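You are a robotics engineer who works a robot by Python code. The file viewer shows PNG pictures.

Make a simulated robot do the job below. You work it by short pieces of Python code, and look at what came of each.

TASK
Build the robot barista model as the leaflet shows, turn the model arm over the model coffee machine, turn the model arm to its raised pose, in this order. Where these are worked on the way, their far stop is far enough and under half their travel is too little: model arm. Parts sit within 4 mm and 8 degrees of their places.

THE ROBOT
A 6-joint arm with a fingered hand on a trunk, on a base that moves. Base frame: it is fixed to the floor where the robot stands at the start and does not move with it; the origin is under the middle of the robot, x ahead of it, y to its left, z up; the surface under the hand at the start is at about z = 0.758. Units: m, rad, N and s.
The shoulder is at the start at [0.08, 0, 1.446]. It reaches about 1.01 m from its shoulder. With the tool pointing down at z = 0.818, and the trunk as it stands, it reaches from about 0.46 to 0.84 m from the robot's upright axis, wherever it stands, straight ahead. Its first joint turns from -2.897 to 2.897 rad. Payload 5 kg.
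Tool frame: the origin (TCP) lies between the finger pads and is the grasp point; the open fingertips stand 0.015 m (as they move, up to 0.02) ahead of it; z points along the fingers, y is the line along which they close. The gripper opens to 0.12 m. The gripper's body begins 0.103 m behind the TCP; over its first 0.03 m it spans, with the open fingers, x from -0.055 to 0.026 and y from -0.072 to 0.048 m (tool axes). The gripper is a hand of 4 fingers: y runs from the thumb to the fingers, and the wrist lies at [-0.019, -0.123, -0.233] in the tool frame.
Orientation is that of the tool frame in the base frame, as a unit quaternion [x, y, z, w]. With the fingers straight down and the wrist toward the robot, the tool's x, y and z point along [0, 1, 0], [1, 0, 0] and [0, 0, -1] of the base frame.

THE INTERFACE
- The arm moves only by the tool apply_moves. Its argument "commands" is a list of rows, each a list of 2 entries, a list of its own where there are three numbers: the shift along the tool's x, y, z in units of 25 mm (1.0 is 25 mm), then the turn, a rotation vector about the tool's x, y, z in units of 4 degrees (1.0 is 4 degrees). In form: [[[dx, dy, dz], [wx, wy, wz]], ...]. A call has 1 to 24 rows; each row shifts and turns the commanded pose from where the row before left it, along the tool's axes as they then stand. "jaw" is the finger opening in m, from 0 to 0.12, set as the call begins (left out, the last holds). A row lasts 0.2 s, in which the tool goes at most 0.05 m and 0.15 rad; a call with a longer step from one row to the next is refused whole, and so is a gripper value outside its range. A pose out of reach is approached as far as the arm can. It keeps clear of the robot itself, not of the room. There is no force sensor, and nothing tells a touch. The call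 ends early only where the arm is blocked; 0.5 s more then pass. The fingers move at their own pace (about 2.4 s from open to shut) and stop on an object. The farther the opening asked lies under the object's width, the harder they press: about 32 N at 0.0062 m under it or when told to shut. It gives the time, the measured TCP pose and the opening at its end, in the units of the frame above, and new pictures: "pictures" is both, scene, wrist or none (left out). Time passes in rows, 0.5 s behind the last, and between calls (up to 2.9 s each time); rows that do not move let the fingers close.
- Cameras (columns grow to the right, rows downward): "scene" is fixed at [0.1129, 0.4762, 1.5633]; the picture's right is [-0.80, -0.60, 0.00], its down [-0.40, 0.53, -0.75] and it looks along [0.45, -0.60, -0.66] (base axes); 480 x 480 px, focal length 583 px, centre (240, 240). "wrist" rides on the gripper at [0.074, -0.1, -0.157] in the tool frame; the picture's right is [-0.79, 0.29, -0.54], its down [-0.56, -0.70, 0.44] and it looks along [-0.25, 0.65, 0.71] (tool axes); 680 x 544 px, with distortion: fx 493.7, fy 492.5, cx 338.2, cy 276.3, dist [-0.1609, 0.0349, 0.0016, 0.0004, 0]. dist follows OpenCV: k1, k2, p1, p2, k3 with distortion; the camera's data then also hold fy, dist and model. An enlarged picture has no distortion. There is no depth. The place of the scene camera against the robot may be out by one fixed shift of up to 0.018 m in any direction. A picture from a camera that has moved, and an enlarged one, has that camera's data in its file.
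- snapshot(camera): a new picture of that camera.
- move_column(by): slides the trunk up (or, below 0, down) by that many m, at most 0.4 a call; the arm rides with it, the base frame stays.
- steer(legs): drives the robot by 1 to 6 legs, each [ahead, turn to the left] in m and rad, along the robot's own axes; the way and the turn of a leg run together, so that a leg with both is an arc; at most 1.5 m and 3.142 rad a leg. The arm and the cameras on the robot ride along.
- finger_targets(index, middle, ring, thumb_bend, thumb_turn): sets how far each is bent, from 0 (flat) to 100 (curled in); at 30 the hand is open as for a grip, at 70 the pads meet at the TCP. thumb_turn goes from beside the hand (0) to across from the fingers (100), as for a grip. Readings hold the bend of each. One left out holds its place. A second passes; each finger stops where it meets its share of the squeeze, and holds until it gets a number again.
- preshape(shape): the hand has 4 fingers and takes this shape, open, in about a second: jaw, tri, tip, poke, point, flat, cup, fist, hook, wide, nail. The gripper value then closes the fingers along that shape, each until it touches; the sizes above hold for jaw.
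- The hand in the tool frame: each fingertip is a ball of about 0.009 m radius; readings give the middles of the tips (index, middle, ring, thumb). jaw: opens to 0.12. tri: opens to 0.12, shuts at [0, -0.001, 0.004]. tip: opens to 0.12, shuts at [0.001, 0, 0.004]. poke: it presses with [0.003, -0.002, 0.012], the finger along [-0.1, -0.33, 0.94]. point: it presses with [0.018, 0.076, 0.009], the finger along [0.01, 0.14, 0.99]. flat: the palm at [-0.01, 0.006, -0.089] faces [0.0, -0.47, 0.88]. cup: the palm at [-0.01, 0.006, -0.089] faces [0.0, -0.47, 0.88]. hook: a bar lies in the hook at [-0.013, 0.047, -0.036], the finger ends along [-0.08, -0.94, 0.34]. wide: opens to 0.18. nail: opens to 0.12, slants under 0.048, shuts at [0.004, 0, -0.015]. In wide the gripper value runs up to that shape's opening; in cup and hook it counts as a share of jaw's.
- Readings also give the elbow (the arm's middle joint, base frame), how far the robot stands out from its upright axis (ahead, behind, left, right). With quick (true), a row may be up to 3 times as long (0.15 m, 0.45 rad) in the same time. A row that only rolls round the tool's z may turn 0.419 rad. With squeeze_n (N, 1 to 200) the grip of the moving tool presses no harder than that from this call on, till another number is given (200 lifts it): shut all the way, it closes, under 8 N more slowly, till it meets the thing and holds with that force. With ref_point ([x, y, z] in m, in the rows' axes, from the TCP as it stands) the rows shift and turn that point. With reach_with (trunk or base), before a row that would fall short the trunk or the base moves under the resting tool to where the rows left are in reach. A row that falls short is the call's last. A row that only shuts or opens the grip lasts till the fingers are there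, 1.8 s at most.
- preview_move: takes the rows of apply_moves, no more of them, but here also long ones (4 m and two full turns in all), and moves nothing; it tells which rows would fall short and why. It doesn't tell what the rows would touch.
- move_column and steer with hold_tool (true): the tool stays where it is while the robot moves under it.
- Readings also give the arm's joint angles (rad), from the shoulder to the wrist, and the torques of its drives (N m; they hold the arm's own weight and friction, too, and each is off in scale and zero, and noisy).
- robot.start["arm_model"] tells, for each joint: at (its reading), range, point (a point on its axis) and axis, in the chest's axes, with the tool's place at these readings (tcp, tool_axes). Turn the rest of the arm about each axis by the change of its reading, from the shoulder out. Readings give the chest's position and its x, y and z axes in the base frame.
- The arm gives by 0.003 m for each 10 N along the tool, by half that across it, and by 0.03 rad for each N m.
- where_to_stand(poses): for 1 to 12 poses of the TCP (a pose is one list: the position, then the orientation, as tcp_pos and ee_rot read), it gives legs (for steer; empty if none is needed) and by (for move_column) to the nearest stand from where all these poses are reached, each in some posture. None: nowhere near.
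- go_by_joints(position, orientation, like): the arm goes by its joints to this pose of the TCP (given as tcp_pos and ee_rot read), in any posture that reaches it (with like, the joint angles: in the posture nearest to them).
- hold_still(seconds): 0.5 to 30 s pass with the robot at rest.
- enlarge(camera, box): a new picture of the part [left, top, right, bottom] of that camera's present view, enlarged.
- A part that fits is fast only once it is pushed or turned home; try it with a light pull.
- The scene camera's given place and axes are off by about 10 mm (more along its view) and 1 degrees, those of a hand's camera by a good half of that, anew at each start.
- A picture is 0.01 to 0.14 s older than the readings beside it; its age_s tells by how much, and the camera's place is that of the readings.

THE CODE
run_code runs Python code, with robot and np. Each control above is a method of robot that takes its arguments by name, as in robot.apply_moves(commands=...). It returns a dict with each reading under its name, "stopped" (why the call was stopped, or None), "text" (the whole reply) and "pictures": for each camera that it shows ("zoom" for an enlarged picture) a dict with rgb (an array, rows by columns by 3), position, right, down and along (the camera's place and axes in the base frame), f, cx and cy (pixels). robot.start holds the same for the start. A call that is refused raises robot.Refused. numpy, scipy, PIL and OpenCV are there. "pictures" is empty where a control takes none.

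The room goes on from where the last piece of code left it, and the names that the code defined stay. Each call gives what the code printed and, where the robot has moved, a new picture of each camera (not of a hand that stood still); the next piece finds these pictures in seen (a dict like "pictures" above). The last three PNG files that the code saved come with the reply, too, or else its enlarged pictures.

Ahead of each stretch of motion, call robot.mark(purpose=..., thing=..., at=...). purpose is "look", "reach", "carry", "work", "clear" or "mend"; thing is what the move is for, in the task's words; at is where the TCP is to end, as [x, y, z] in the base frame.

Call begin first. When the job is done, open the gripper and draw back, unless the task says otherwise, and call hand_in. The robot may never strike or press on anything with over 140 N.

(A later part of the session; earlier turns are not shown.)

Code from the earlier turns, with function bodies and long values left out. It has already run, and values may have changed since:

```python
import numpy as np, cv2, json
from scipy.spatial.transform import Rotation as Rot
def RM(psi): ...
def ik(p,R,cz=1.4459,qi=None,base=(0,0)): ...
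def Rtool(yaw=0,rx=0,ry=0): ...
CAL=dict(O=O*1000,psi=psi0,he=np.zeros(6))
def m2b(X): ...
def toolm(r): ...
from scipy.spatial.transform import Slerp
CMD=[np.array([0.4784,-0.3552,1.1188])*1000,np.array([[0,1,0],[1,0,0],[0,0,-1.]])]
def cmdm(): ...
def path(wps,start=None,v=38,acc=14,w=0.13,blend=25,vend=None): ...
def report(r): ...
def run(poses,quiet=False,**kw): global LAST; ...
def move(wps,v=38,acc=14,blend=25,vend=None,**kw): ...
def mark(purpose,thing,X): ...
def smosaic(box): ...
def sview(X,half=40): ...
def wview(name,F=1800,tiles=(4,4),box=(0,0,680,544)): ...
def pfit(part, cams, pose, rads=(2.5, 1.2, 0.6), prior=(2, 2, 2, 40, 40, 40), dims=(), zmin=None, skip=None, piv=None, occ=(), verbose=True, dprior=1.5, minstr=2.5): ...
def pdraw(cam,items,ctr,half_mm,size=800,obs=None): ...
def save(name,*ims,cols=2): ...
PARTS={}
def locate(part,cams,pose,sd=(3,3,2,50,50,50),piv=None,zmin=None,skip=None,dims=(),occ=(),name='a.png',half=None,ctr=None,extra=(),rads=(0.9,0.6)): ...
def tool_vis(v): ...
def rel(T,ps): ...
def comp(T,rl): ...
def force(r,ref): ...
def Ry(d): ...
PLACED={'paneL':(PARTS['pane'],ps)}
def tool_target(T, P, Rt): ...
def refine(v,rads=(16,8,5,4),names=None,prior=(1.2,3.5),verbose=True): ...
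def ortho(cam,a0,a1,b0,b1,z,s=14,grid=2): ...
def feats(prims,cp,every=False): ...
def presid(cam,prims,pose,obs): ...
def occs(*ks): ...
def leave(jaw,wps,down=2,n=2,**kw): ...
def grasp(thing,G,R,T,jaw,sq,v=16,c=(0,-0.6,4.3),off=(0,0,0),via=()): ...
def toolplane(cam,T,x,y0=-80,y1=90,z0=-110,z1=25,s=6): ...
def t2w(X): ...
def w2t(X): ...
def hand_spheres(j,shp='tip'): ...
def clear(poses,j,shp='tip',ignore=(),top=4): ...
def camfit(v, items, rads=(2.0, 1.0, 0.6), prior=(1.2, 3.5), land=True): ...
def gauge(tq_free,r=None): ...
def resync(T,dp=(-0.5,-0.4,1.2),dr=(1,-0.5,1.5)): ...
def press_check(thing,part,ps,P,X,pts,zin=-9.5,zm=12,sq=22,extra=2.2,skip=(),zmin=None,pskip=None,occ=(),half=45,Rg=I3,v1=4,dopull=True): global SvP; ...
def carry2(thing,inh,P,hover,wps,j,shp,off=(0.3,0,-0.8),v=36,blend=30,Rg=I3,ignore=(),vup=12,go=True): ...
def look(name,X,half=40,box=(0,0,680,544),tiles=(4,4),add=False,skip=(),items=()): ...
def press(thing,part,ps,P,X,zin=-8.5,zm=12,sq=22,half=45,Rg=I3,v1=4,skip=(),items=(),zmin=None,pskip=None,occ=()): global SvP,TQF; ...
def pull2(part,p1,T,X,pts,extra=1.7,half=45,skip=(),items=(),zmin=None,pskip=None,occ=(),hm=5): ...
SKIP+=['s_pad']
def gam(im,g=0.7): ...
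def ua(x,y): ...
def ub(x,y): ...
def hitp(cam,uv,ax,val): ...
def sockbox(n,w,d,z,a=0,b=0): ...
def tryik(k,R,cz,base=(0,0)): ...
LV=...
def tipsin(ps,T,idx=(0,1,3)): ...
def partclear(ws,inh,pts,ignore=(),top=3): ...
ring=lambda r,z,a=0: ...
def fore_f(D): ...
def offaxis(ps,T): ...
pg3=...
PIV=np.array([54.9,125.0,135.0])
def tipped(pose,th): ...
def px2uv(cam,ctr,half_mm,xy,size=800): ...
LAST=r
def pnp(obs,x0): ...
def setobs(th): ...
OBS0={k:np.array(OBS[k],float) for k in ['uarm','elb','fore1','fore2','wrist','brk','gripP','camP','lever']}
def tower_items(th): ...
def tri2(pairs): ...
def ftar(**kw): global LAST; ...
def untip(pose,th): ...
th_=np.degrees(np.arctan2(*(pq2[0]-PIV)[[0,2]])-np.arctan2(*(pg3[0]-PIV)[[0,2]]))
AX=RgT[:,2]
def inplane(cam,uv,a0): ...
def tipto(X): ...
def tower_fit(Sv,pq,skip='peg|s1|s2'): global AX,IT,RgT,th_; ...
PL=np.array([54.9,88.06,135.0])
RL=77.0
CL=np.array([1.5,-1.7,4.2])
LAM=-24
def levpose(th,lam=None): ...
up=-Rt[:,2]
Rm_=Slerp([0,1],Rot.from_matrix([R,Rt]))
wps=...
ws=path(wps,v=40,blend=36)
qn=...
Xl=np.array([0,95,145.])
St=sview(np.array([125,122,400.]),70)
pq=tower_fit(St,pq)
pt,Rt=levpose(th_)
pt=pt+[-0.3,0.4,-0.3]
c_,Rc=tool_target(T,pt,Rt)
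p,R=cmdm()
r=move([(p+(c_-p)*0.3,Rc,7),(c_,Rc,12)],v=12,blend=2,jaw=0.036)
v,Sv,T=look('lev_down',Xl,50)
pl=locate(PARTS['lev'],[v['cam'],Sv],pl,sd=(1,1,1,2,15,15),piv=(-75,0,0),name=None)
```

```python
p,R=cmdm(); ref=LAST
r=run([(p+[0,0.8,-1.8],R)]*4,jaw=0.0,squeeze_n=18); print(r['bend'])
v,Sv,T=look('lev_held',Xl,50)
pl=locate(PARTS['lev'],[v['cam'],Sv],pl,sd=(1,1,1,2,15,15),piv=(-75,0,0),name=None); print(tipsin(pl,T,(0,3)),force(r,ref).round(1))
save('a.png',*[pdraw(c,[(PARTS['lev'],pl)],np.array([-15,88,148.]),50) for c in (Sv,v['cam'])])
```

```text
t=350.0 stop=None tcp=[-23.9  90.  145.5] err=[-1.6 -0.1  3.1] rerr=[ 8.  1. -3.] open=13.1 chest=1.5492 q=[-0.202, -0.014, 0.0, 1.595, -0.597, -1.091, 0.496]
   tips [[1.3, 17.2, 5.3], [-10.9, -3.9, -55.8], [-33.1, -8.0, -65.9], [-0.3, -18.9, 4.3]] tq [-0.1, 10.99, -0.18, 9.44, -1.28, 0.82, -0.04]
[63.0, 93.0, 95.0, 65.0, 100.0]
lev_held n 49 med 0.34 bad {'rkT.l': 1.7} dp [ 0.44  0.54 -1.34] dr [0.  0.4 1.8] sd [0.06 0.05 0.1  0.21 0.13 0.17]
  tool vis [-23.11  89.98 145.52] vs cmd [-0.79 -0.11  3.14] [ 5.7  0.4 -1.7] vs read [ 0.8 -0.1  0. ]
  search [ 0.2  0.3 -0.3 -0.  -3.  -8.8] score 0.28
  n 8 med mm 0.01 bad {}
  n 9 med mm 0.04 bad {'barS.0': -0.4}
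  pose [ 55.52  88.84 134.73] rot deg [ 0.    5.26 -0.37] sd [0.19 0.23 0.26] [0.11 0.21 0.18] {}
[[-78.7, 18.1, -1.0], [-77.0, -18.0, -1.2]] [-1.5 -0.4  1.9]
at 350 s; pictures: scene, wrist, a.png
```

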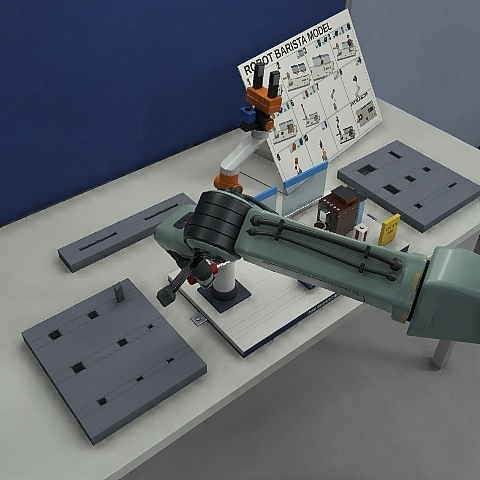

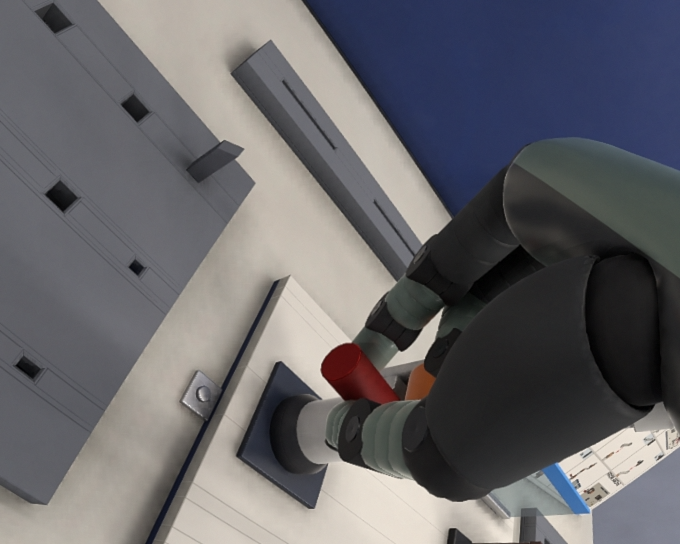

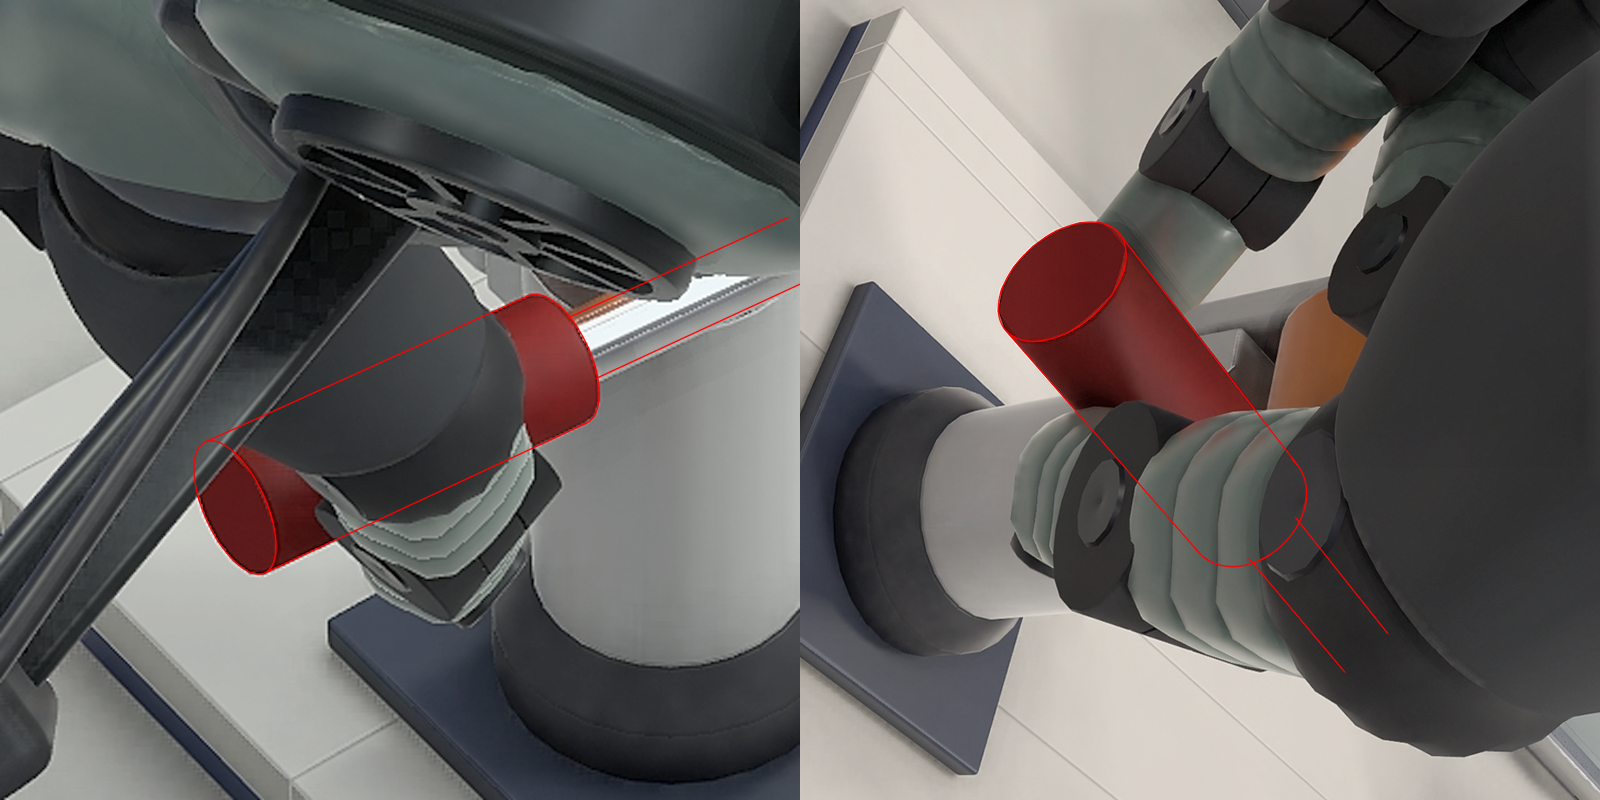

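```python
TH0=th_; TL=(T[0].copy(),cmdm()[1].copy()); OFFL=T[0]-cmdm()[0]; THC=TH0; LINH=rel(T,pl); refL=LAST
def arcpose(th): Rr=Ry(th-TH0); return PL+Rr@(TL[0]-PL)-OFFL,Rr@TL[1]
def arc(th1,vmax=3.5,acc=1.2,vend=1.0):
    global THC
    s=np.linspace(0,abs(th1-THC),400); vv=np.minimum(vmax,np.minimum(np.sqrt(1.0+2*acc*s),np.sqrt(vend**2+2*acc*(s[-1]-s)))); t=np.r_[0,np.cumsum(np.diff(s)/vv[1:])]
    n=max(1,int(np.ceil(t[-1]))); ths=THC+np.sign(th1-THC)*np.interp(np.arange(1,n+1)*t[-1]/n,t,s)
    r=run([arcpose(x) for x in ths]); THC=th1; return r
def armlook(name):
    global v,Sv,T,pl
    v=wview(name,tiles=(4,4),box=(0,0,680,544)); v['skip']=list(SKIP); v['cmd']=(CMD[0].copy(),CMD[1].copy()); refine(v); T=tool_vis(v)
    pl=locate(PARTS['lev'],[v['cam']],comp(T,LINH),sd=(2,1,2,2,40,15),piv=(-78,0,0),name=None)
    g=pl[0]+pl[1]@[-78,0,0]-PL; tha=np.degrees(np.arctan2(g[2],-g[0]))-0.75
    tg=Ry(tha)@[0,0,1]; e=T[0]-cmdm()[0]-OFFL; er=toolm(LAST)[0]-cmdm()[0]-OFFL
    print('cmd %.1f  lever %.1f  r %.1f  lag along %.1f (read %.1f) radial %.1f  b %.1f'%(THC,tha,np.hypot(g[0],g[2]),-e@tg,-er@tg,e@(Ry(tha)@[-1,0,0]),e[1]),'tips',tipsin(pl,T,(0,3)))
    return tha
mark('work','model arm',arcpose(58)[0])
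r=arc(38); tha=armlook('arm38')
Xg=tipped(pg3,tha)[0]; Sv=sview(Xg,80)
save('a.png',pdraw(Sv,[(PARTS['grip'],tipped(pg3,tha))],Xg,75),pdraw(v['cam'],[(PARTS['lev'],pl)],pl[0]+pl[1]@[-70,0,0],50))
```

```text
t=352.5 stop=None tcp=[ -5.8  89.8 184.7] err=[-1.5 -0.3  1.9] rerr=[ 6. -1. -2.] open=13.3 chest=1.5489 q=[0.199, -0.112, 0.0, 1.791, 0.19, -0.969, 0.101]
   tips [[1.8, 14.1, 5.2], [-11.4, -2.9, -68.7], [-33.1, -6.3, -76.6], [1.2, -16.4, 2.8]] tq [2.1, 9.63, -0.27, 11.02, -0.59, 1.33, -0.2]
arm38 n 43 med 0.15 bad {'plateT.l#0': -2.0, 'plateT.l#1': -2.9, 'tlT.l#0': 2.3, 'tlT.l#1': 2.7} dp [-2.78  1.28 -1.14] dr [-2.8 -8.2 -0.1] sd [0.14 0.09 0.15 0.31 0.35 0.25]
  search [ -0.4   0.6  -0.7   0.  -28.3  12.5] score 0.3
  n 7 med mm 0.02 bad {}
  pose [ 55.68  89.97 134.1 ] rot deg [-0.37 35.79  0.22] sd [0.11 0.49 0.65] [0.11 0.27 0.38] {}
cmd 38.0  lever 34.8  r 76.8  lag along 2.5 (read 1.4) radial -0.7  b 0.3 tips [[-78.8, 14.7, -0.7], [-78.8, -15.9, 0.2]]
at 352 s; pictures: scene, wrist, a.png
```

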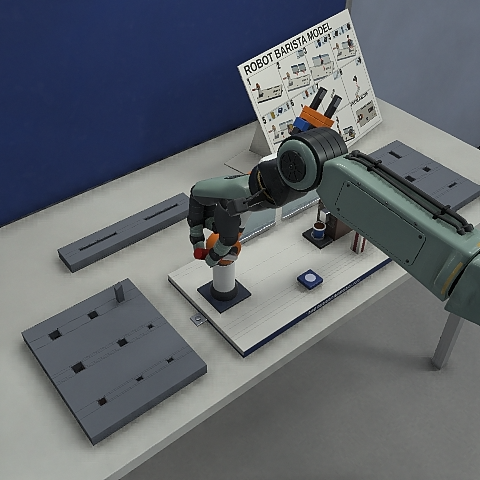

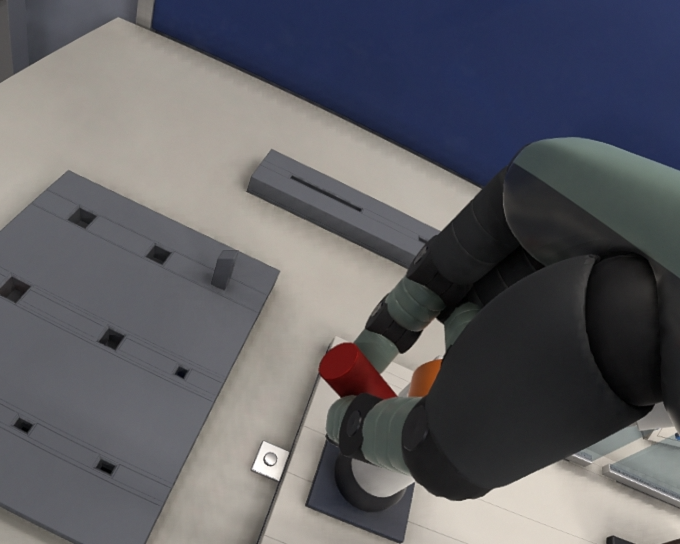

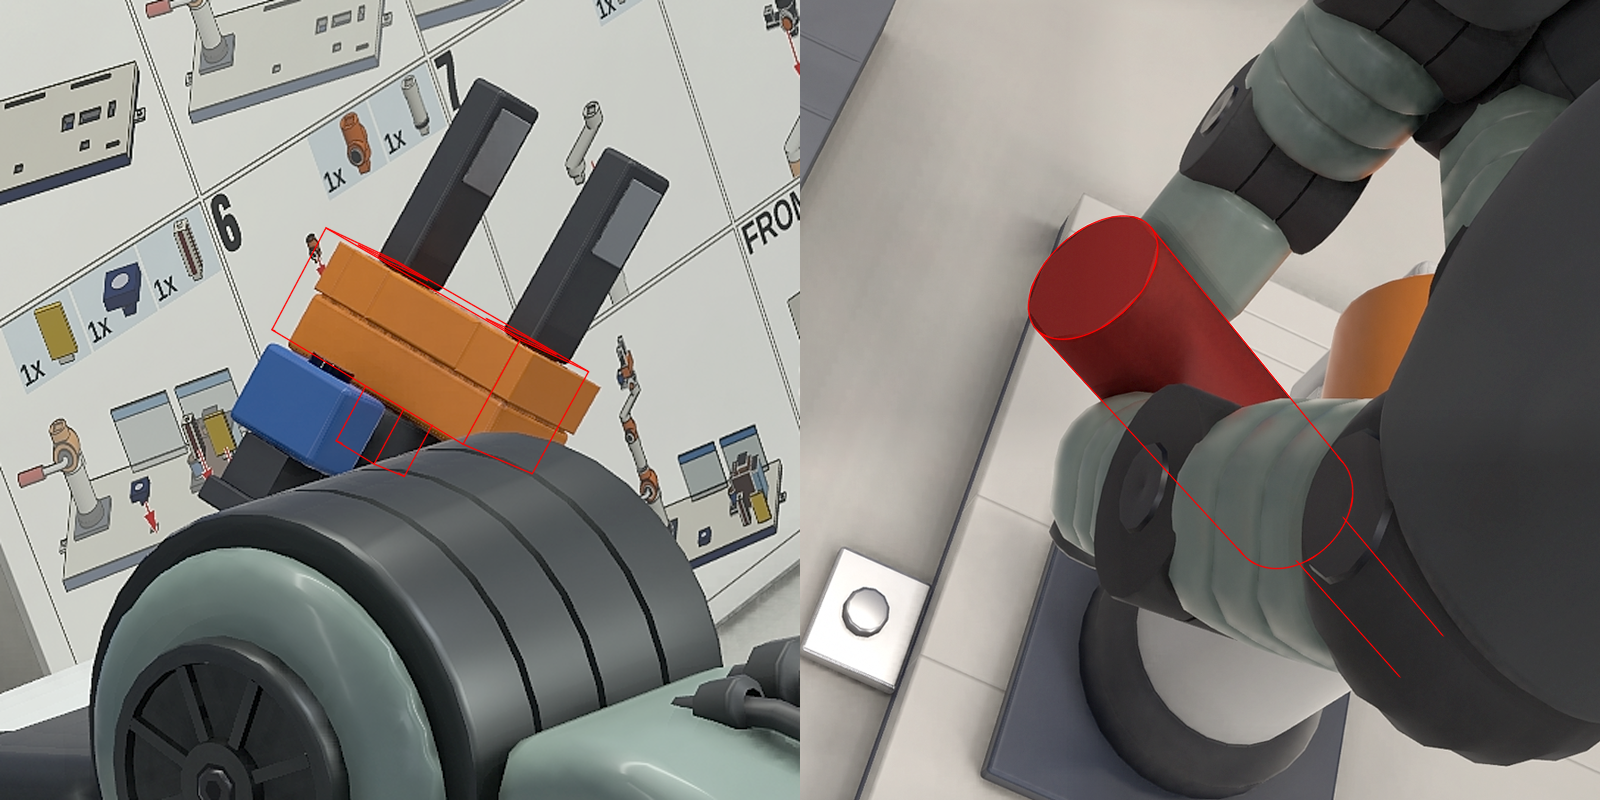

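```python
hist=[(THC,tha)]
while THC<88:
    r=arc(THC+7,vmax=2.4,acc=2.0,vend=1.5); tha=armlook('arm%d'%THC); print('   N',force(r,refL).round(1)); hist.append((THC,tha))
    if THC-tha>5.0 or hist[-1][1]-hist[-2][1]<5.0: break
Xg=tipped(pg3,tha)[0]; Sv=sview(Xg,80)
save('a.png',pdraw(Sv,[(PARTS['grip'],tipped(pg3,tha))],Xg,90),pdraw(v['cam'],[(PARTS['lev'],pl)],pl[0]+pl[1]@[-70,0,0],50))
```

```text
t=353.7 stop=None tcp=[  1.6  89.5 192. ] err=[-0.7 -0.6  2.2] rerr=[9. 2. 0.] open=13.4 chest=1.5489 q=[0.297, -0.11, 0.0, 1.778, 0.384, -0.981, -0.005]
   tips [[1.8, 14.1, 5.2], [-11.4, -2.9, -68.7], [-33.6, -5.3, -78.2], [0.4, -15.5, 2.4]] tq [2.31, 9.75, -0.19, 10.93, -0.46, 1.39, -0.15]
arm45 n 35 med 0.16 bad {'plateT.l#1': 2.4, 'plateT.l#2': 2.8, 'tlT.l#0': 1.9, 'tlT.l#1': 2.3, 'cbB.l': 1.6} dp [-0.98  1.04  0.79] dr [-0.3 -2.1 -1. ] sd [0.18 0.11 0.18 0.35 0.41 0.29]
  search [ -0.4   0.4  -0.1  -0.2 -22.7   6.5] score 0.31
  n 8 med mm 0.01 bad {}
  pose [ 55.63  89.34 134.55] rot deg [-0.05 43.78 -0.11] sd [0.06 0.38 0.52] [0.11 0.26 0.37] {}
cmd 45.0  lever 43.2  r 77.2  lag along 1.1 (read 0.6) radial -0.7  b 0.2 tips [[-78.7, 15.0, -1.3], [-77.8, -14.7, 0.5]]
   N [ 1.2 -0.3 -3.6]
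t=354.8 stop=None tcp=[  9.   89.4 198.7] err=[-0.8 -0.7  2.9] rerr=[ 5. -1. -4.] open=13.5 chest=1.5489 q=[0.387, -0.105, 0.0, 1.751, 0.557, -1.007, -0.091]
   tips [[1.8, 14.1, 5.2], [-11.4, -2.9, -68.7], [-33.6, -5.3, -78.2], [0.4, -15.5, 2.4]] tq [2.51, 10.41, -0.57, 10.63, 0.12, 1.27, -0.19]
arm52 n 33 med 0.27 bad {'cbB.f': 1.7, 'cbB.l': 1.9} dp [-1.08  0.46 -1.12] dr [-0.  -3.6 -2. ] sd [0.18 0.12 0.18 0.34 0.43 0.31]
  search [ -0.2   0.2   0.1  -0.1 -21.2   6.6] score 0.33
  n 8 med mm 0.02 bad {}
  pose [ 55.43  89.1  134.33] rot deg [ 0.01 50.68 -0.19] sd [0.08 0.38 0.52] [0.11 0.25 0.41] {}
cmd 52.0  lever 49.9  r 77.1  lag along 1.6 (read 0.2) radial -0.7  b 0.1 tips [[-78.7, 15.1, -1.4], [-77.9, -14.6, 0.3]]
   N [ 2.9 -0.8 -3.9]
t=356.1 stop=None tcp=[ 17.5  89.4 204.1] err=[-0.4 -0.7  3.1] rerr=[ 2.  4. -3.] open=13.5 chest=1.5506 q=[0.476, -0.087, 0.0, 1.7, 0.73, -1.052, -0.175]
   tips [[1.8, 14.1, 5.2], [-11.4, -2.9, -68.7], [-33.6, -5.3, -78.2], [0.4, -15.5, 2.4]] tq [1.73, 10.67, -0.42, 10.42, 0.65, 0.86, -0.03]
arm59 n 31 med 0.22 bad {'tlT.f': -2.8, 'tlB.f': -2.5} dp [-2.79  0.09 -0.47] dr [ 3.  -9.6 -0.5] sd [0.17 0.11 0.2  0.28 0.46 0.31]
  search [-0.2  0.3 -0.1  0.5 -1.9  7.2] score 0.32
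  n 8 med mm 0.03 bad {}
  pose [ 55.21  89.42 133.65] rot deg [ 0.02 58.25 -0.19] sd [0.13 0.37 0.5 ] [0.11 0.26 0.47] {}
cmd 59.0  lever 57.2  r 76.7  lag along 1.3 (read -0.3) radial -0.9  b 0.3 tips [[-78.9, 15.0, -1.5], [-78.1, -14.7, 0.3]]
   N [ 4.8 -0.5 -4.8]
t=357.4 stop=None tcp=[ 27.6  89.7 207.8] err=[ 0.9 -0.4  2.8] rerr=[1. 2. 1.] open=13.5 chest=1.5506 q=[0.559, -0.063, 0.0, 1.634, 0.881, -1.103, -0.246]
   tips [[1.8, 14.1, 5.2], [-11.4, -2.9, -68.7], [-33.6, -5.3, -78.2], [0.4, -15.5, 2.4]] tq [1.19, 10.73, -0.7, 9.89, 0.98, 0.62, -0.1]
arm66 n 28 med 0.35 bad {} dp [-3.43 -0.14 -1.97] dr [ 8.1 -2.3 -1.5] sd [0.21 0.12 0.23 0.31 0.54 0.31]
  search [ -0.3   0.5  -0.2  -0.4 -10.7   8.9] score 0.32
  n 7 med mm 0.02 bad {}
  pose [ 55.01  90.12 133.44] rot deg [-0.2  65.16  0.25] sd [0.21 0.44 0.56] [0.11 0.25 0.61] {}
cmd 66.0  lever 64.0  r 76.5  lag along 1.1 (read -1.4) radial -0.9  b 0.2 tips [[-79.1, 14.5, -1.0], [-78.3, -15.2, 0.7]]
   N [ 6.3 -1.4 -4.8]
t=358.6 stop=None tcp=[ 36.3  89.  209.9] err=[ 0.6 -1.1  1.9] rerr=[0. 2. 0.] open=13.5 chest=1.5506 q=[0.63, -0.035, 0.0, 1.548, 1.023, -1.155, -0.309]
   tips [[1.8, 14.1, 5.2], [-11.4, -2.9, -68.7], [-33.6, -5.3, -78.2], [0.4, -15.5, 2.4]] tq [1.07, 11.75, -0.53, 9.52, 0.96, 0.47, -0.18]
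arm73 n 21 med 0.14 bad {} dp [-1.57  0.13 -0.92] dr [ 4.5 -2.7  1.9] sd [0.2  0.13 0.24 0.29 0.55 0.38]
  search [-0.2  0.   0.4 -0.1  7.9  2.1] score 0.32
  n 8 med mm 0.03 bad {}
  pose [ 54.94  89.67 133.46] rot deg [-0.02 73.09 -0.03] sd [0.23 0.35 0.44] [0.11 0.24 0.67] {}
cmd 73.0  lever 72.0  r 76.5  lag along 0.0 (read -0.9) radial -1.3  b 0.4 tips [[-78.7, 15.0, -1.4], [-77.9, -14.7, 0.5]]
   N [ 5.5 -1.4 -5.4]
t=359.7 stop=None tcp=[ 45.3  89.  213.6] err=[ 0.1 -1.   3.7] rerr=[ 4.  6. -4.] open=13.5 chest=1.5506 q=[0.691, -0.002, 0.0, 1.443, 1.154, -1.204, -0.368]
   tips [[1.8, 14.1, 5.2], [-11.4, -2.9, -68.7], [-33.6, -5.3, -78.2], [0.4, -15.5, 2.4]] tq [1.85, 12.27, -1.15, 9.45, 1.13, 0.38, -0.13]
arm80 n 20 med 0.36 bad {'cbB.r': -1.7} dp [-2.99  0.11 -1.36] dr [ 0.5 -1.1 -2. ] sd [0.2  0.32 0.29 0.38 0.47 0.59]
  search [-0.4  0.4  0.1 -0.1 -3.7 18.7] score 0.34
  n 8 med mm 0.03 bad {}
  pose [ 54.75  90.35 133.21] rot deg [-0.61 79.52  0.64] sd [0.28 0.34 0.41] [0.11 0.23 0.77] {}
cmd 80.0  lever 78.4  r 76.3  lag along 0.6 (read -1.0) radial -1.3  b 0.6 tips [[-78.9, 14.7, -0.9], [-78.2, -15.0, 0.5]]
   N [ 3.6 -0.7 -7.3]
t=360.9 stop=None tcp=[ 60.1  91.1 215.3] err=[5.3 1.  4.7] rerr=[ 2.  3. -2.] open=12.9 chest=1.5496 q=[0.744, 0.045, 0.0, 1.319, 1.264, -1.265, -0.415]
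   tips [[3.8, 6.1, 2.2], [-11.2, -3.0, -70.4], [-33.6, -5.3, -78.2], [-1.6, -7.0, 0.3]] tq [-1.43, 10.48, -0.72, 8.04, 1.46, -0.94, -0.14]
arm87 n 18 med 0.25 bad {} dp [-0.21  1.05  0.04] dr [ 0.5 -0.5 -1.2] sd [0.19 0.41 0.26 0.4  0.46 0.66]
  search [-1.  -1.3 -2.3 -0.1 -4.1  3.1] score 0.05
  n 1 med mm 0.0 bad {}
  pose [ 58.2   89.19 132.16] rot deg [-0.37 86.84  0.13] sd [1.03 0.71 1.29] [0.11 1.51 0.86] {}
cmd 87.0  lever 88.5  r 75.1  lag along -4.6 (read -6.1) radial -0.4  b 1.2 tips [[-83.9, 8.0, 1.7], [-79.5, -5.2, 4.9]]
   N [ 9.7  0.  -7.9]
t=362.3 stop=None tcp=[ 66.6  89.1 214.5] err=[ 2.2 -1.   4.4] rerr=[ 7.  2. -3.] open=0.3 chest=1.5497 q=[0.787, 0.094, 0.0, 1.175, 1.375, -1.319, -0.475]
   tips [[3.9, 7.6, 6.5], [-12.1, -4.6, -55.8], [-32.3, -8.0, -65.0], [0.1, -9.0, 4.0]] tq [0.13, 13.88, -0.41, 8.05, 1.66, -0.5, -0.04]
arm94 n 16 med 0.29 bad {} dp [-2.22 -1.13  1.11] dr [ 0.9 -0.7 -2.8] sd [0.16 0.16 0.29 0.34 0.45 0.57]
  search [ 4.   0.8 -3.7 -0.  -3.2 -6.1] score 0.07
  n 3 med mm 0.05 bad {}
  pose [ 60.86  89.29 131.3 ] rot deg [ 0.04 94.22  0.15] sd [0.56 0.42 0.55] [0.11 0.46 0.84] {}
cmd 94.0  lever 98.2  r 75.0  lag along -2.1 (read -2.8) radial 0.2  b -0.3 tips [[-83.0, 8.5, -8.4], [-80.2, -8.2, -5.3]]
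   N [  4.9  -0.6 -10.1]
at 362 s; pictures: scene, wrist, a.png
```

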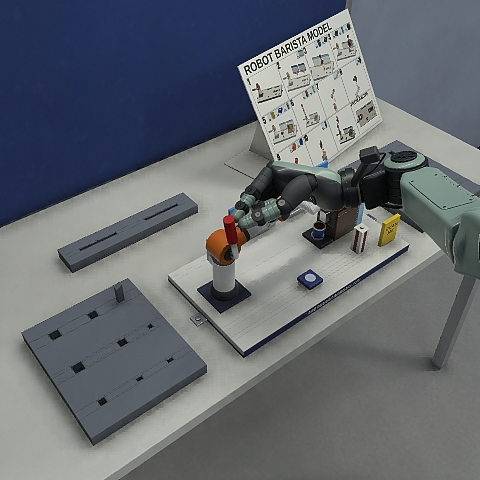

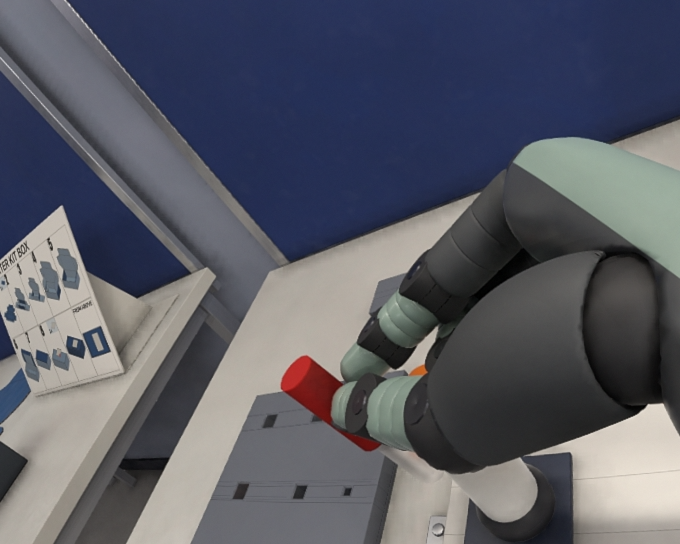

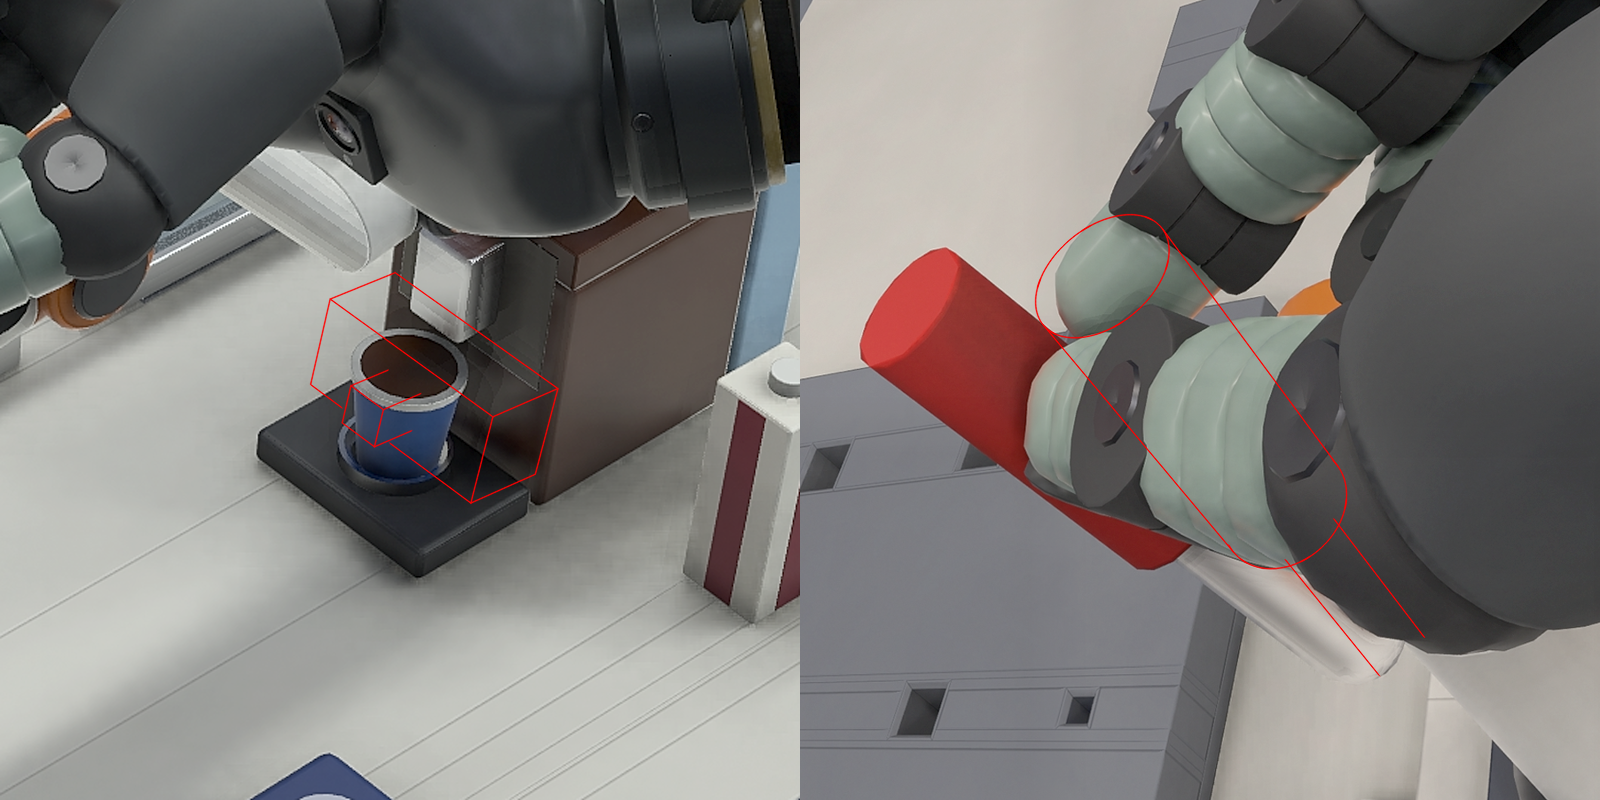

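```python
Sv=sview(np.array([130,110,150.]),75)
best=[]
for th in (76,78,80,82):
    pz,OB=pfit(PARTS['lev'],[Sv,v['cam']],(LV[0],Ry(th)@LV[1]),rads=(2.5,1.2,0.6),prior=(1,1,1,3,60,10),verbose=False); best.append(pz); print(th,pz[0].round(1),np.degrees(Rot.from_matrix(pz[1]).as_rotvec()).round(2),[len(o) for o in OB])
pl=best[2]; g=pl[0]+pl[1]@[-78,0,0]-PL; tha=np.degrees(np.arctan2(g[2],-g[0]))-0.75; print('arm angle',tha,tipsin(pl,T,(0,3)))
its=[(PARTS['lev'],pl)]+[(PLACED[k][0],tipped(PLACED[k][1],tha)) for k in ['uarm','elb','fore','wrist','grip','cam']]
Sv=smosaic([190,140,400,290])
save('a.png',pdraw(Sv,its,np.array([190,115,140.]),165,size=1400),cols=1); save('b.png',pdraw(v['cam'],its[:1],pl[0]+pl[1]@[-70,0,0],60),cols=1)
```

```text
76 [ 54.7  88.8 133.9] [-0.04 80.12 -0.2 ] [14, 12]
78 [ 54.8  88.8 133.9] [-0.04 80.1  -0.18] [14, 11]
80 [ 54.8  88.8 133.9] [-0.04 80.11 -0.18] [14, 11]
82 [ 55.4  88.4 134.3] [-0.05 80.03 -0.15] [9, 11]
arm angle 79.11160645966777 [[-79.0, 8.6, 17.7], [-75.5, -8.1, 20.0]]
at 362 s; pictures: a.png, b.png
```

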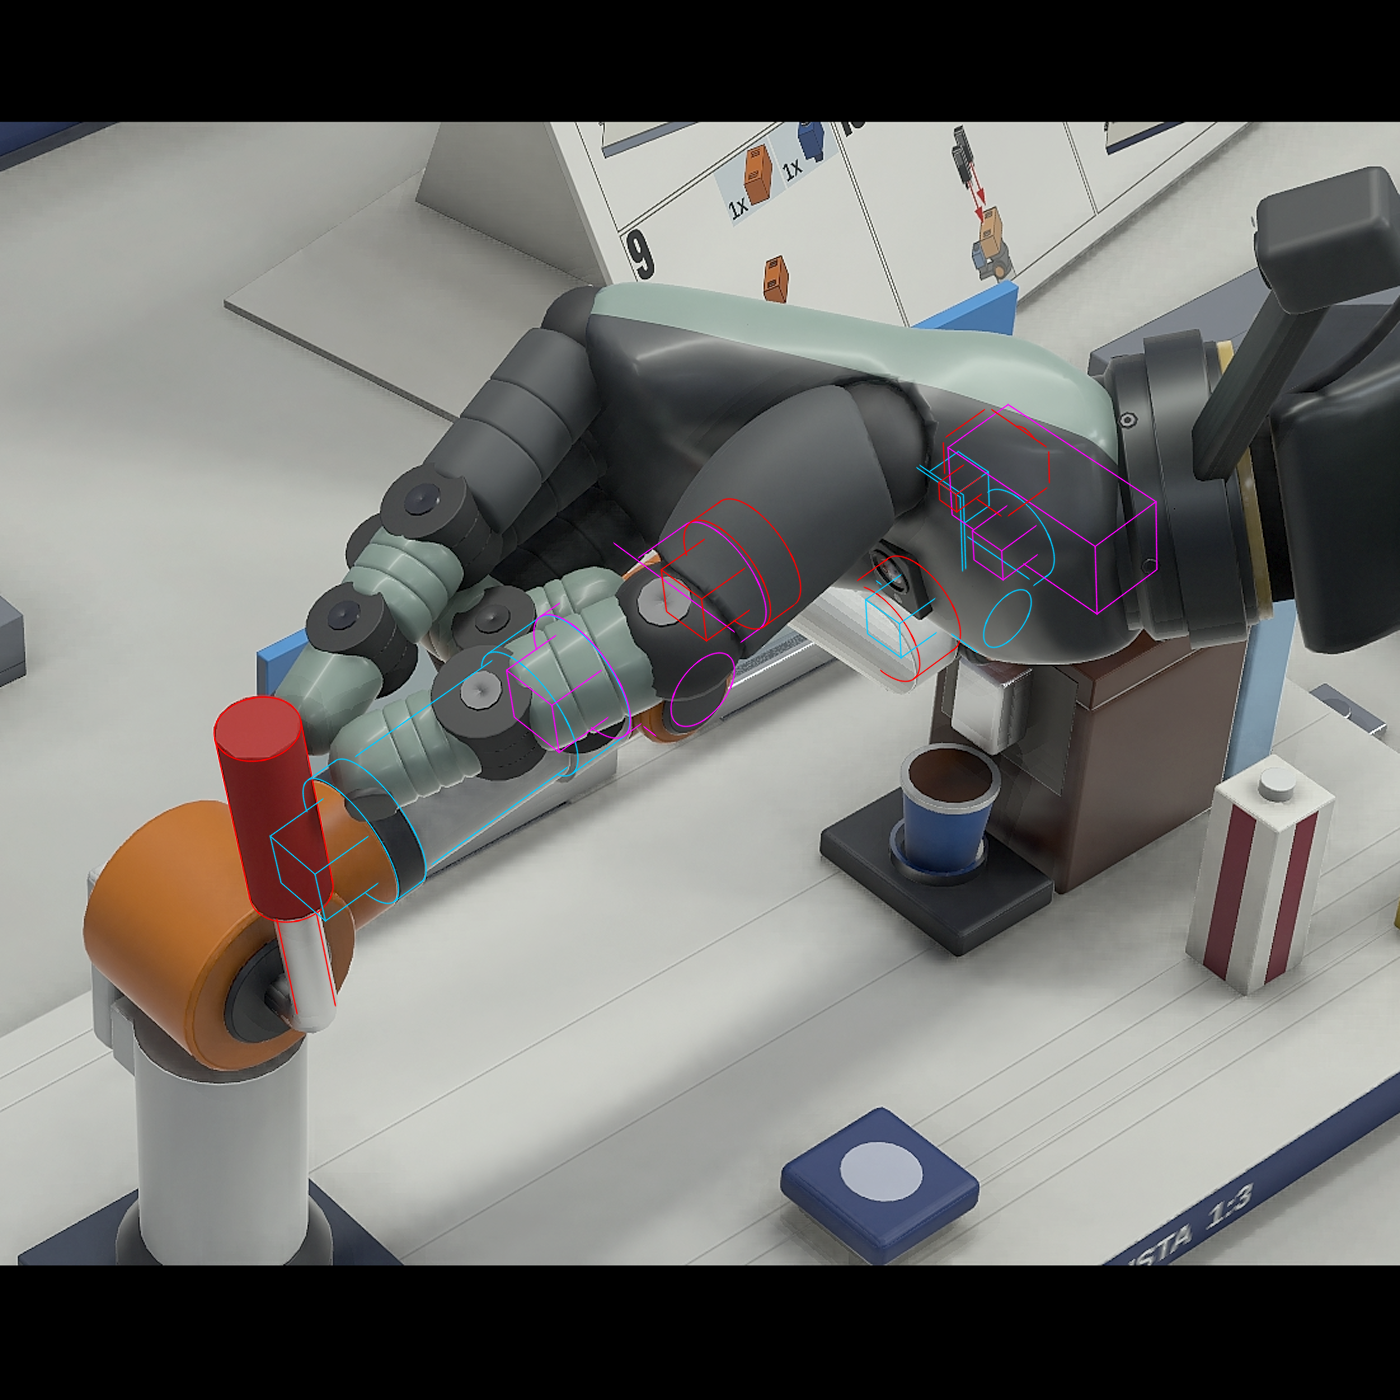

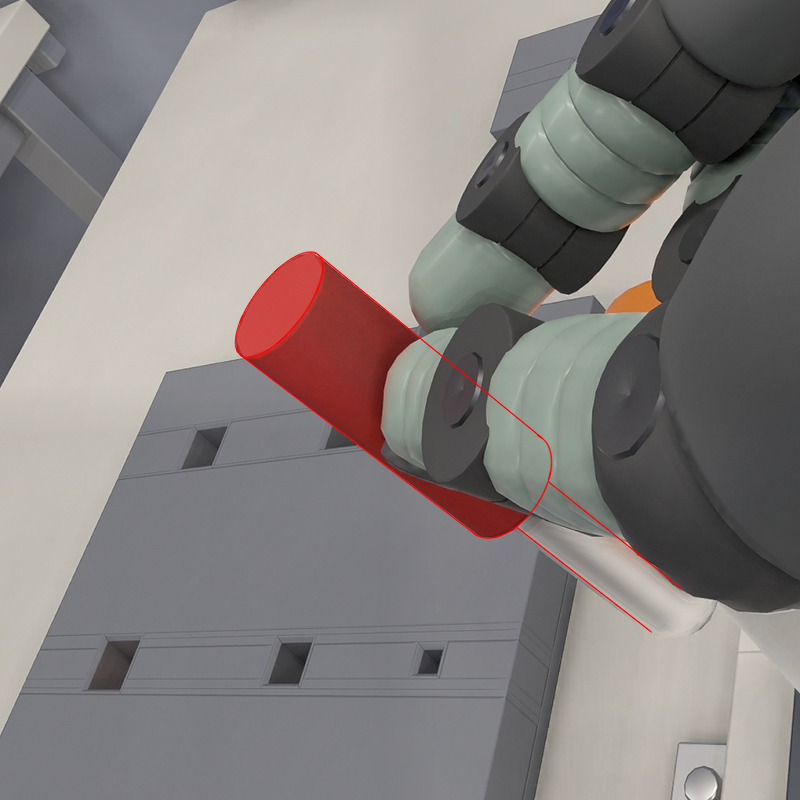

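```python
r=robot.hold_still(seconds=1.0); LAST=r; report(r)
CT=np.array([2.0,-0.7,5.2]); PLb=np.array([54.9,88.6,134.6])
def pushpose(th):
    s=np.clip((82-th)/32,0,1); s=s*s*(3-2*s); lam=-11.5+(-24+11.5)*s; s2=np.clip((82-th)/12,0,1)
    R_=Ry(th+0.3+lam)@Rtool(0,-2.5-4.0*s2); off=np.array([-0.6,-0.3,3.1])+np.clip(th/80,0,1)*np.array([1.6,-0.7,0.5])
    return PLb+Ry(th+0.3)@[-77.5,0.2,15.5]-R_@CT-off,R_
p,R=cmdm(); print(p.round(1),pushpose(82)[0].round(1),np.degrees(Rot.from_matrix(pushpose(82)[1]@R.T).magnitude()))
def realclear(w_,th):
    S,nm=hand_spheres(1,'tip'); C=w_[0]+S[:,:3]@w_[1].T; Cu=PIV+(C-PIV)@Ry(-th).T; out={}
    for k,b in list(OBS0.items())+[('sh',np.array([31,79,101,150,111,173.]))]:
        if k=='lever': continue
        d=np.linalg.norm(Cu-np.clip(Cu,b[0::2],b[1::2]),axis=1)-S[:,3]; out[k]=(round(float(d.min()),1),nm[d.argmin()])
    return sorted(out.items(),key=lambda x:x[1][0])[:3]
print('now',realclear(T,80))
qn=np.array(LAST['joint angles'])
for th in (80,72,60,45,30,15,0,-5):
    w_=pushpose(th); o=ik(m2b(w_[0]),RM(CAL['psi'])@w_[1],1.55,qn); qn=o[0]; print(th,w_[0].round(0),np.round(o[0],2),round(o[1],4),realclear(w_,max(th+2,0)))
```

```text
t=363.3 stop=None tcp=[ 66.7  89.1 214.4] err=[ 2.3 -1.   4.3] rerr=[ 7. -0. -1.] open=0.3 chest=1.5497 q=[0.785, 0.096, 0.0, 1.175, 1.374, -1.319, -0.475]
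   tips [[2.7, 5.2, 5.1], [-11.8, -4.2, -67.7], [-32.9, -7.5, -75.3], [-1.0, -6.8, 3.8]] tq [0.62, 13.33, 0.08, 8.25, 1.73, -0.5, -0.13]
[ 64.4  90.1 210.1] [ 64.5  90.3 209.7] 0.302471540511576
now [('elb', (13.1, 'palm')), ('uarm', (14.6, 'palm')), ('fore1', (20.8, 'palm'))]
80 [ 62.  90. 210.] [ 0.77  0.08  0.    1.21  1.35 -1.29 -0.47] 0.0 [('elb', (17.7, 'palm')), ('uarm', (18.0, 'palm')), ('fore1', (28.4, 'palm'))]
72 [ 51.  90. 211.] [ 0.71 -0.02  0.    1.43  1.2  -1.16 -0.41] 0.0 [('elb', (23.3, 'palm')), ('uarm', (23.8, 'palm')), ('sh', (32.7, 'ring'))]
60 [ 34.  90. 209.] [ 0.55 -0.1   0.    1.69  0.85 -1.02 -0.26] 0.0 [('uarm', (33.8, 'ring')), ('elb', (36.0, 'palm')), ('sh', (39.2, 'ring'))]
45 [ 15.  90. 201.] [ 0.33 -0.14  0.    1.82  0.4  -0.93 -0.04] 0.0 [('uarm', (37.5, 'ring')), ('elb', (41.9, 'palm')), ('sh', (42.1, 'ring'))]
30 [ -2.  89. 189.] [ 0.11 -0.14  0.    1.83 -0.03 -0.92  0.2 ] 0.0 [('uarm', (38.1, 'ring')), ('sh', (42.4, 'ring')), ('elb', (42.5, 'palm'))]
15 [-14.  89. 172.] [-0.1  -0.1   0.    1.75 -0.42 -0.99  0.4 ] 0.0 [('uarm', (38.7, 'ring')), ('sh', (42.7, 'ring')), ('elb', (43.1, 'palm'))]
0 [-22.  89. 153.] [-0.26 -0.02  0.    1.59 -0.73 -1.09  0.54] 0.0 [('uarm', (39.4, 'ring')), ('sh', (43.1, 'ring')), ('elb', (43.7, 'palm'))]
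-5 [-24.  89. 146.] [-0.3   0.    0.    1.51 -0.82 -1.12  0.57] 0.0 [('uarm', (43.3, 'ring')), ('sh', (44.3, 'ring')), ('elb', (49.9, 'palm'))]
at 363 s; pictures: scene, wrist
```

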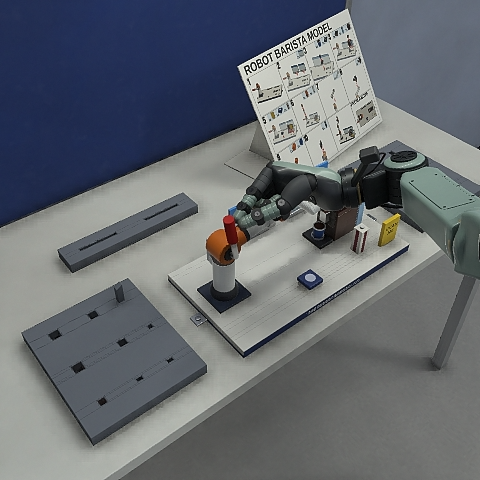

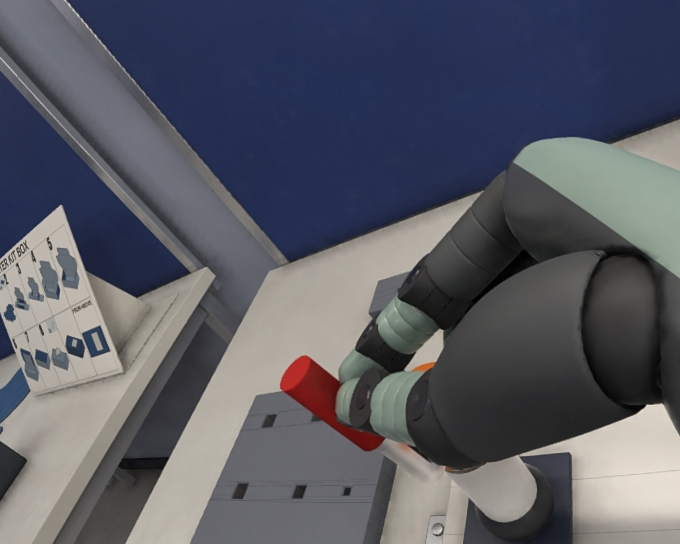

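```python
THC=82.0
def parc(th1,vmax=3.5,acc=1.2,v0=1.0,vend=1.0,**kw):
    global THC
    s=np.linspace(0,abs(th1-THC),400); vv=np.minimum(vmax,np.minimum(np.sqrt(v0**2+2*acc*s),np.sqrt(vend**2+2*acc*(s[-1]-s)))); t=np.r_[0,np.cumsum(np.diff(s)/vv[1:])]
    n=max(1,int(np.ceil(t[-1]))); ths=THC+np.sign(th1-THC)*np.interp(np.arange(1,n+1)*t[-1]/n,t,s)
    r=run([pushpose(x) for x in ths],**kw); THC=th1; return r
def levlook(name,guess):
    global v,Sv,T,pl
    v=wview(name,tiles=(4,4),box=(0,0,680,544)); v['skip']=list(SKIP); v['cmd']=(CMD[0].copy(),CMD[1].copy()); refine(v); T=tool_vis(v)
    pl=locate(PARTS['lev'],[v['cam']],(PLb,Ry(guess+0.3)),sd=(1,1,1,2,70,10),name=None)
    g=pl[0]+pl[1]@[-78,0,0]-PLb; tha=np.degrees(np.arctan2(g[2],-g[0]))-0.3
    print('cmd %.1f lever %.1f'%(THC,tha),'tool-cmd',(T[0]-cmdm()[0]).round(1),'tips',tipsin(pl,T,(0,3))); return tha
mark('work','model arm',pushpose(0)[0])
r=parc(56,vmax=3.0,acc=0.8,squeeze_n=9); tha=levlook('back56',59)
Xg=tipped(pg3,tha)[0]; Sv=sview(Xg,80)
save('a.png',pdraw(Sv,[(PARTS['grip'],tipped(pg3,tha))],Xg,90),pdraw(v['cam'],[(PARTS['lev'],pl)],pl[0]+pl[1]@[-70,0,0],55))
```

```text
t=366.2 stop=None tcp=[ 35.6  89.6 215.7] err=[ 6.8 -0.1  8.2] rerr=[ 4.  3. -2.] open=0.3 chest=1.5509 q=[0.504, -0.12, 0.0, 1.756, 0.723, -1.009, -0.208]
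   tips [[3.1, 4.4, 5.0], [-12.4, -4.5, -56.4], [-33.4, -7.8, -66.5], [-0.7, -9.9, 4.2]] tq [-4.14, 5.37, -0.37, 7.22, 1.37, -0.89, 0.03]
back56 n 26 med 0.16 bad {} dp [-1.43  1.37 -2.58] dr [ 4.9  0.8 -7. ] sd [0.2  0.22 0.26 0.32 0.5  0.43]
  search [ 0.2  1.1 -1.  -0.7 63.4 -0.3] score 0.45
  n 12 med mm 0.02 bad {}
  pose [ 55.07  89.81 133.3 ] rot deg [ 0.08 62.9  -0.24] sd [0.11 0.16 0.28] [0.11 0.11 0.3 ] {}
cmd 56.0 lever 62.3 tool-cmd [6.7 1.  6. ] tips [[-80.9, 5.7, 13.8], [-77.0, -8.5, 14.8]]
at 366 s; pictures: scene, wrist, a.png
```

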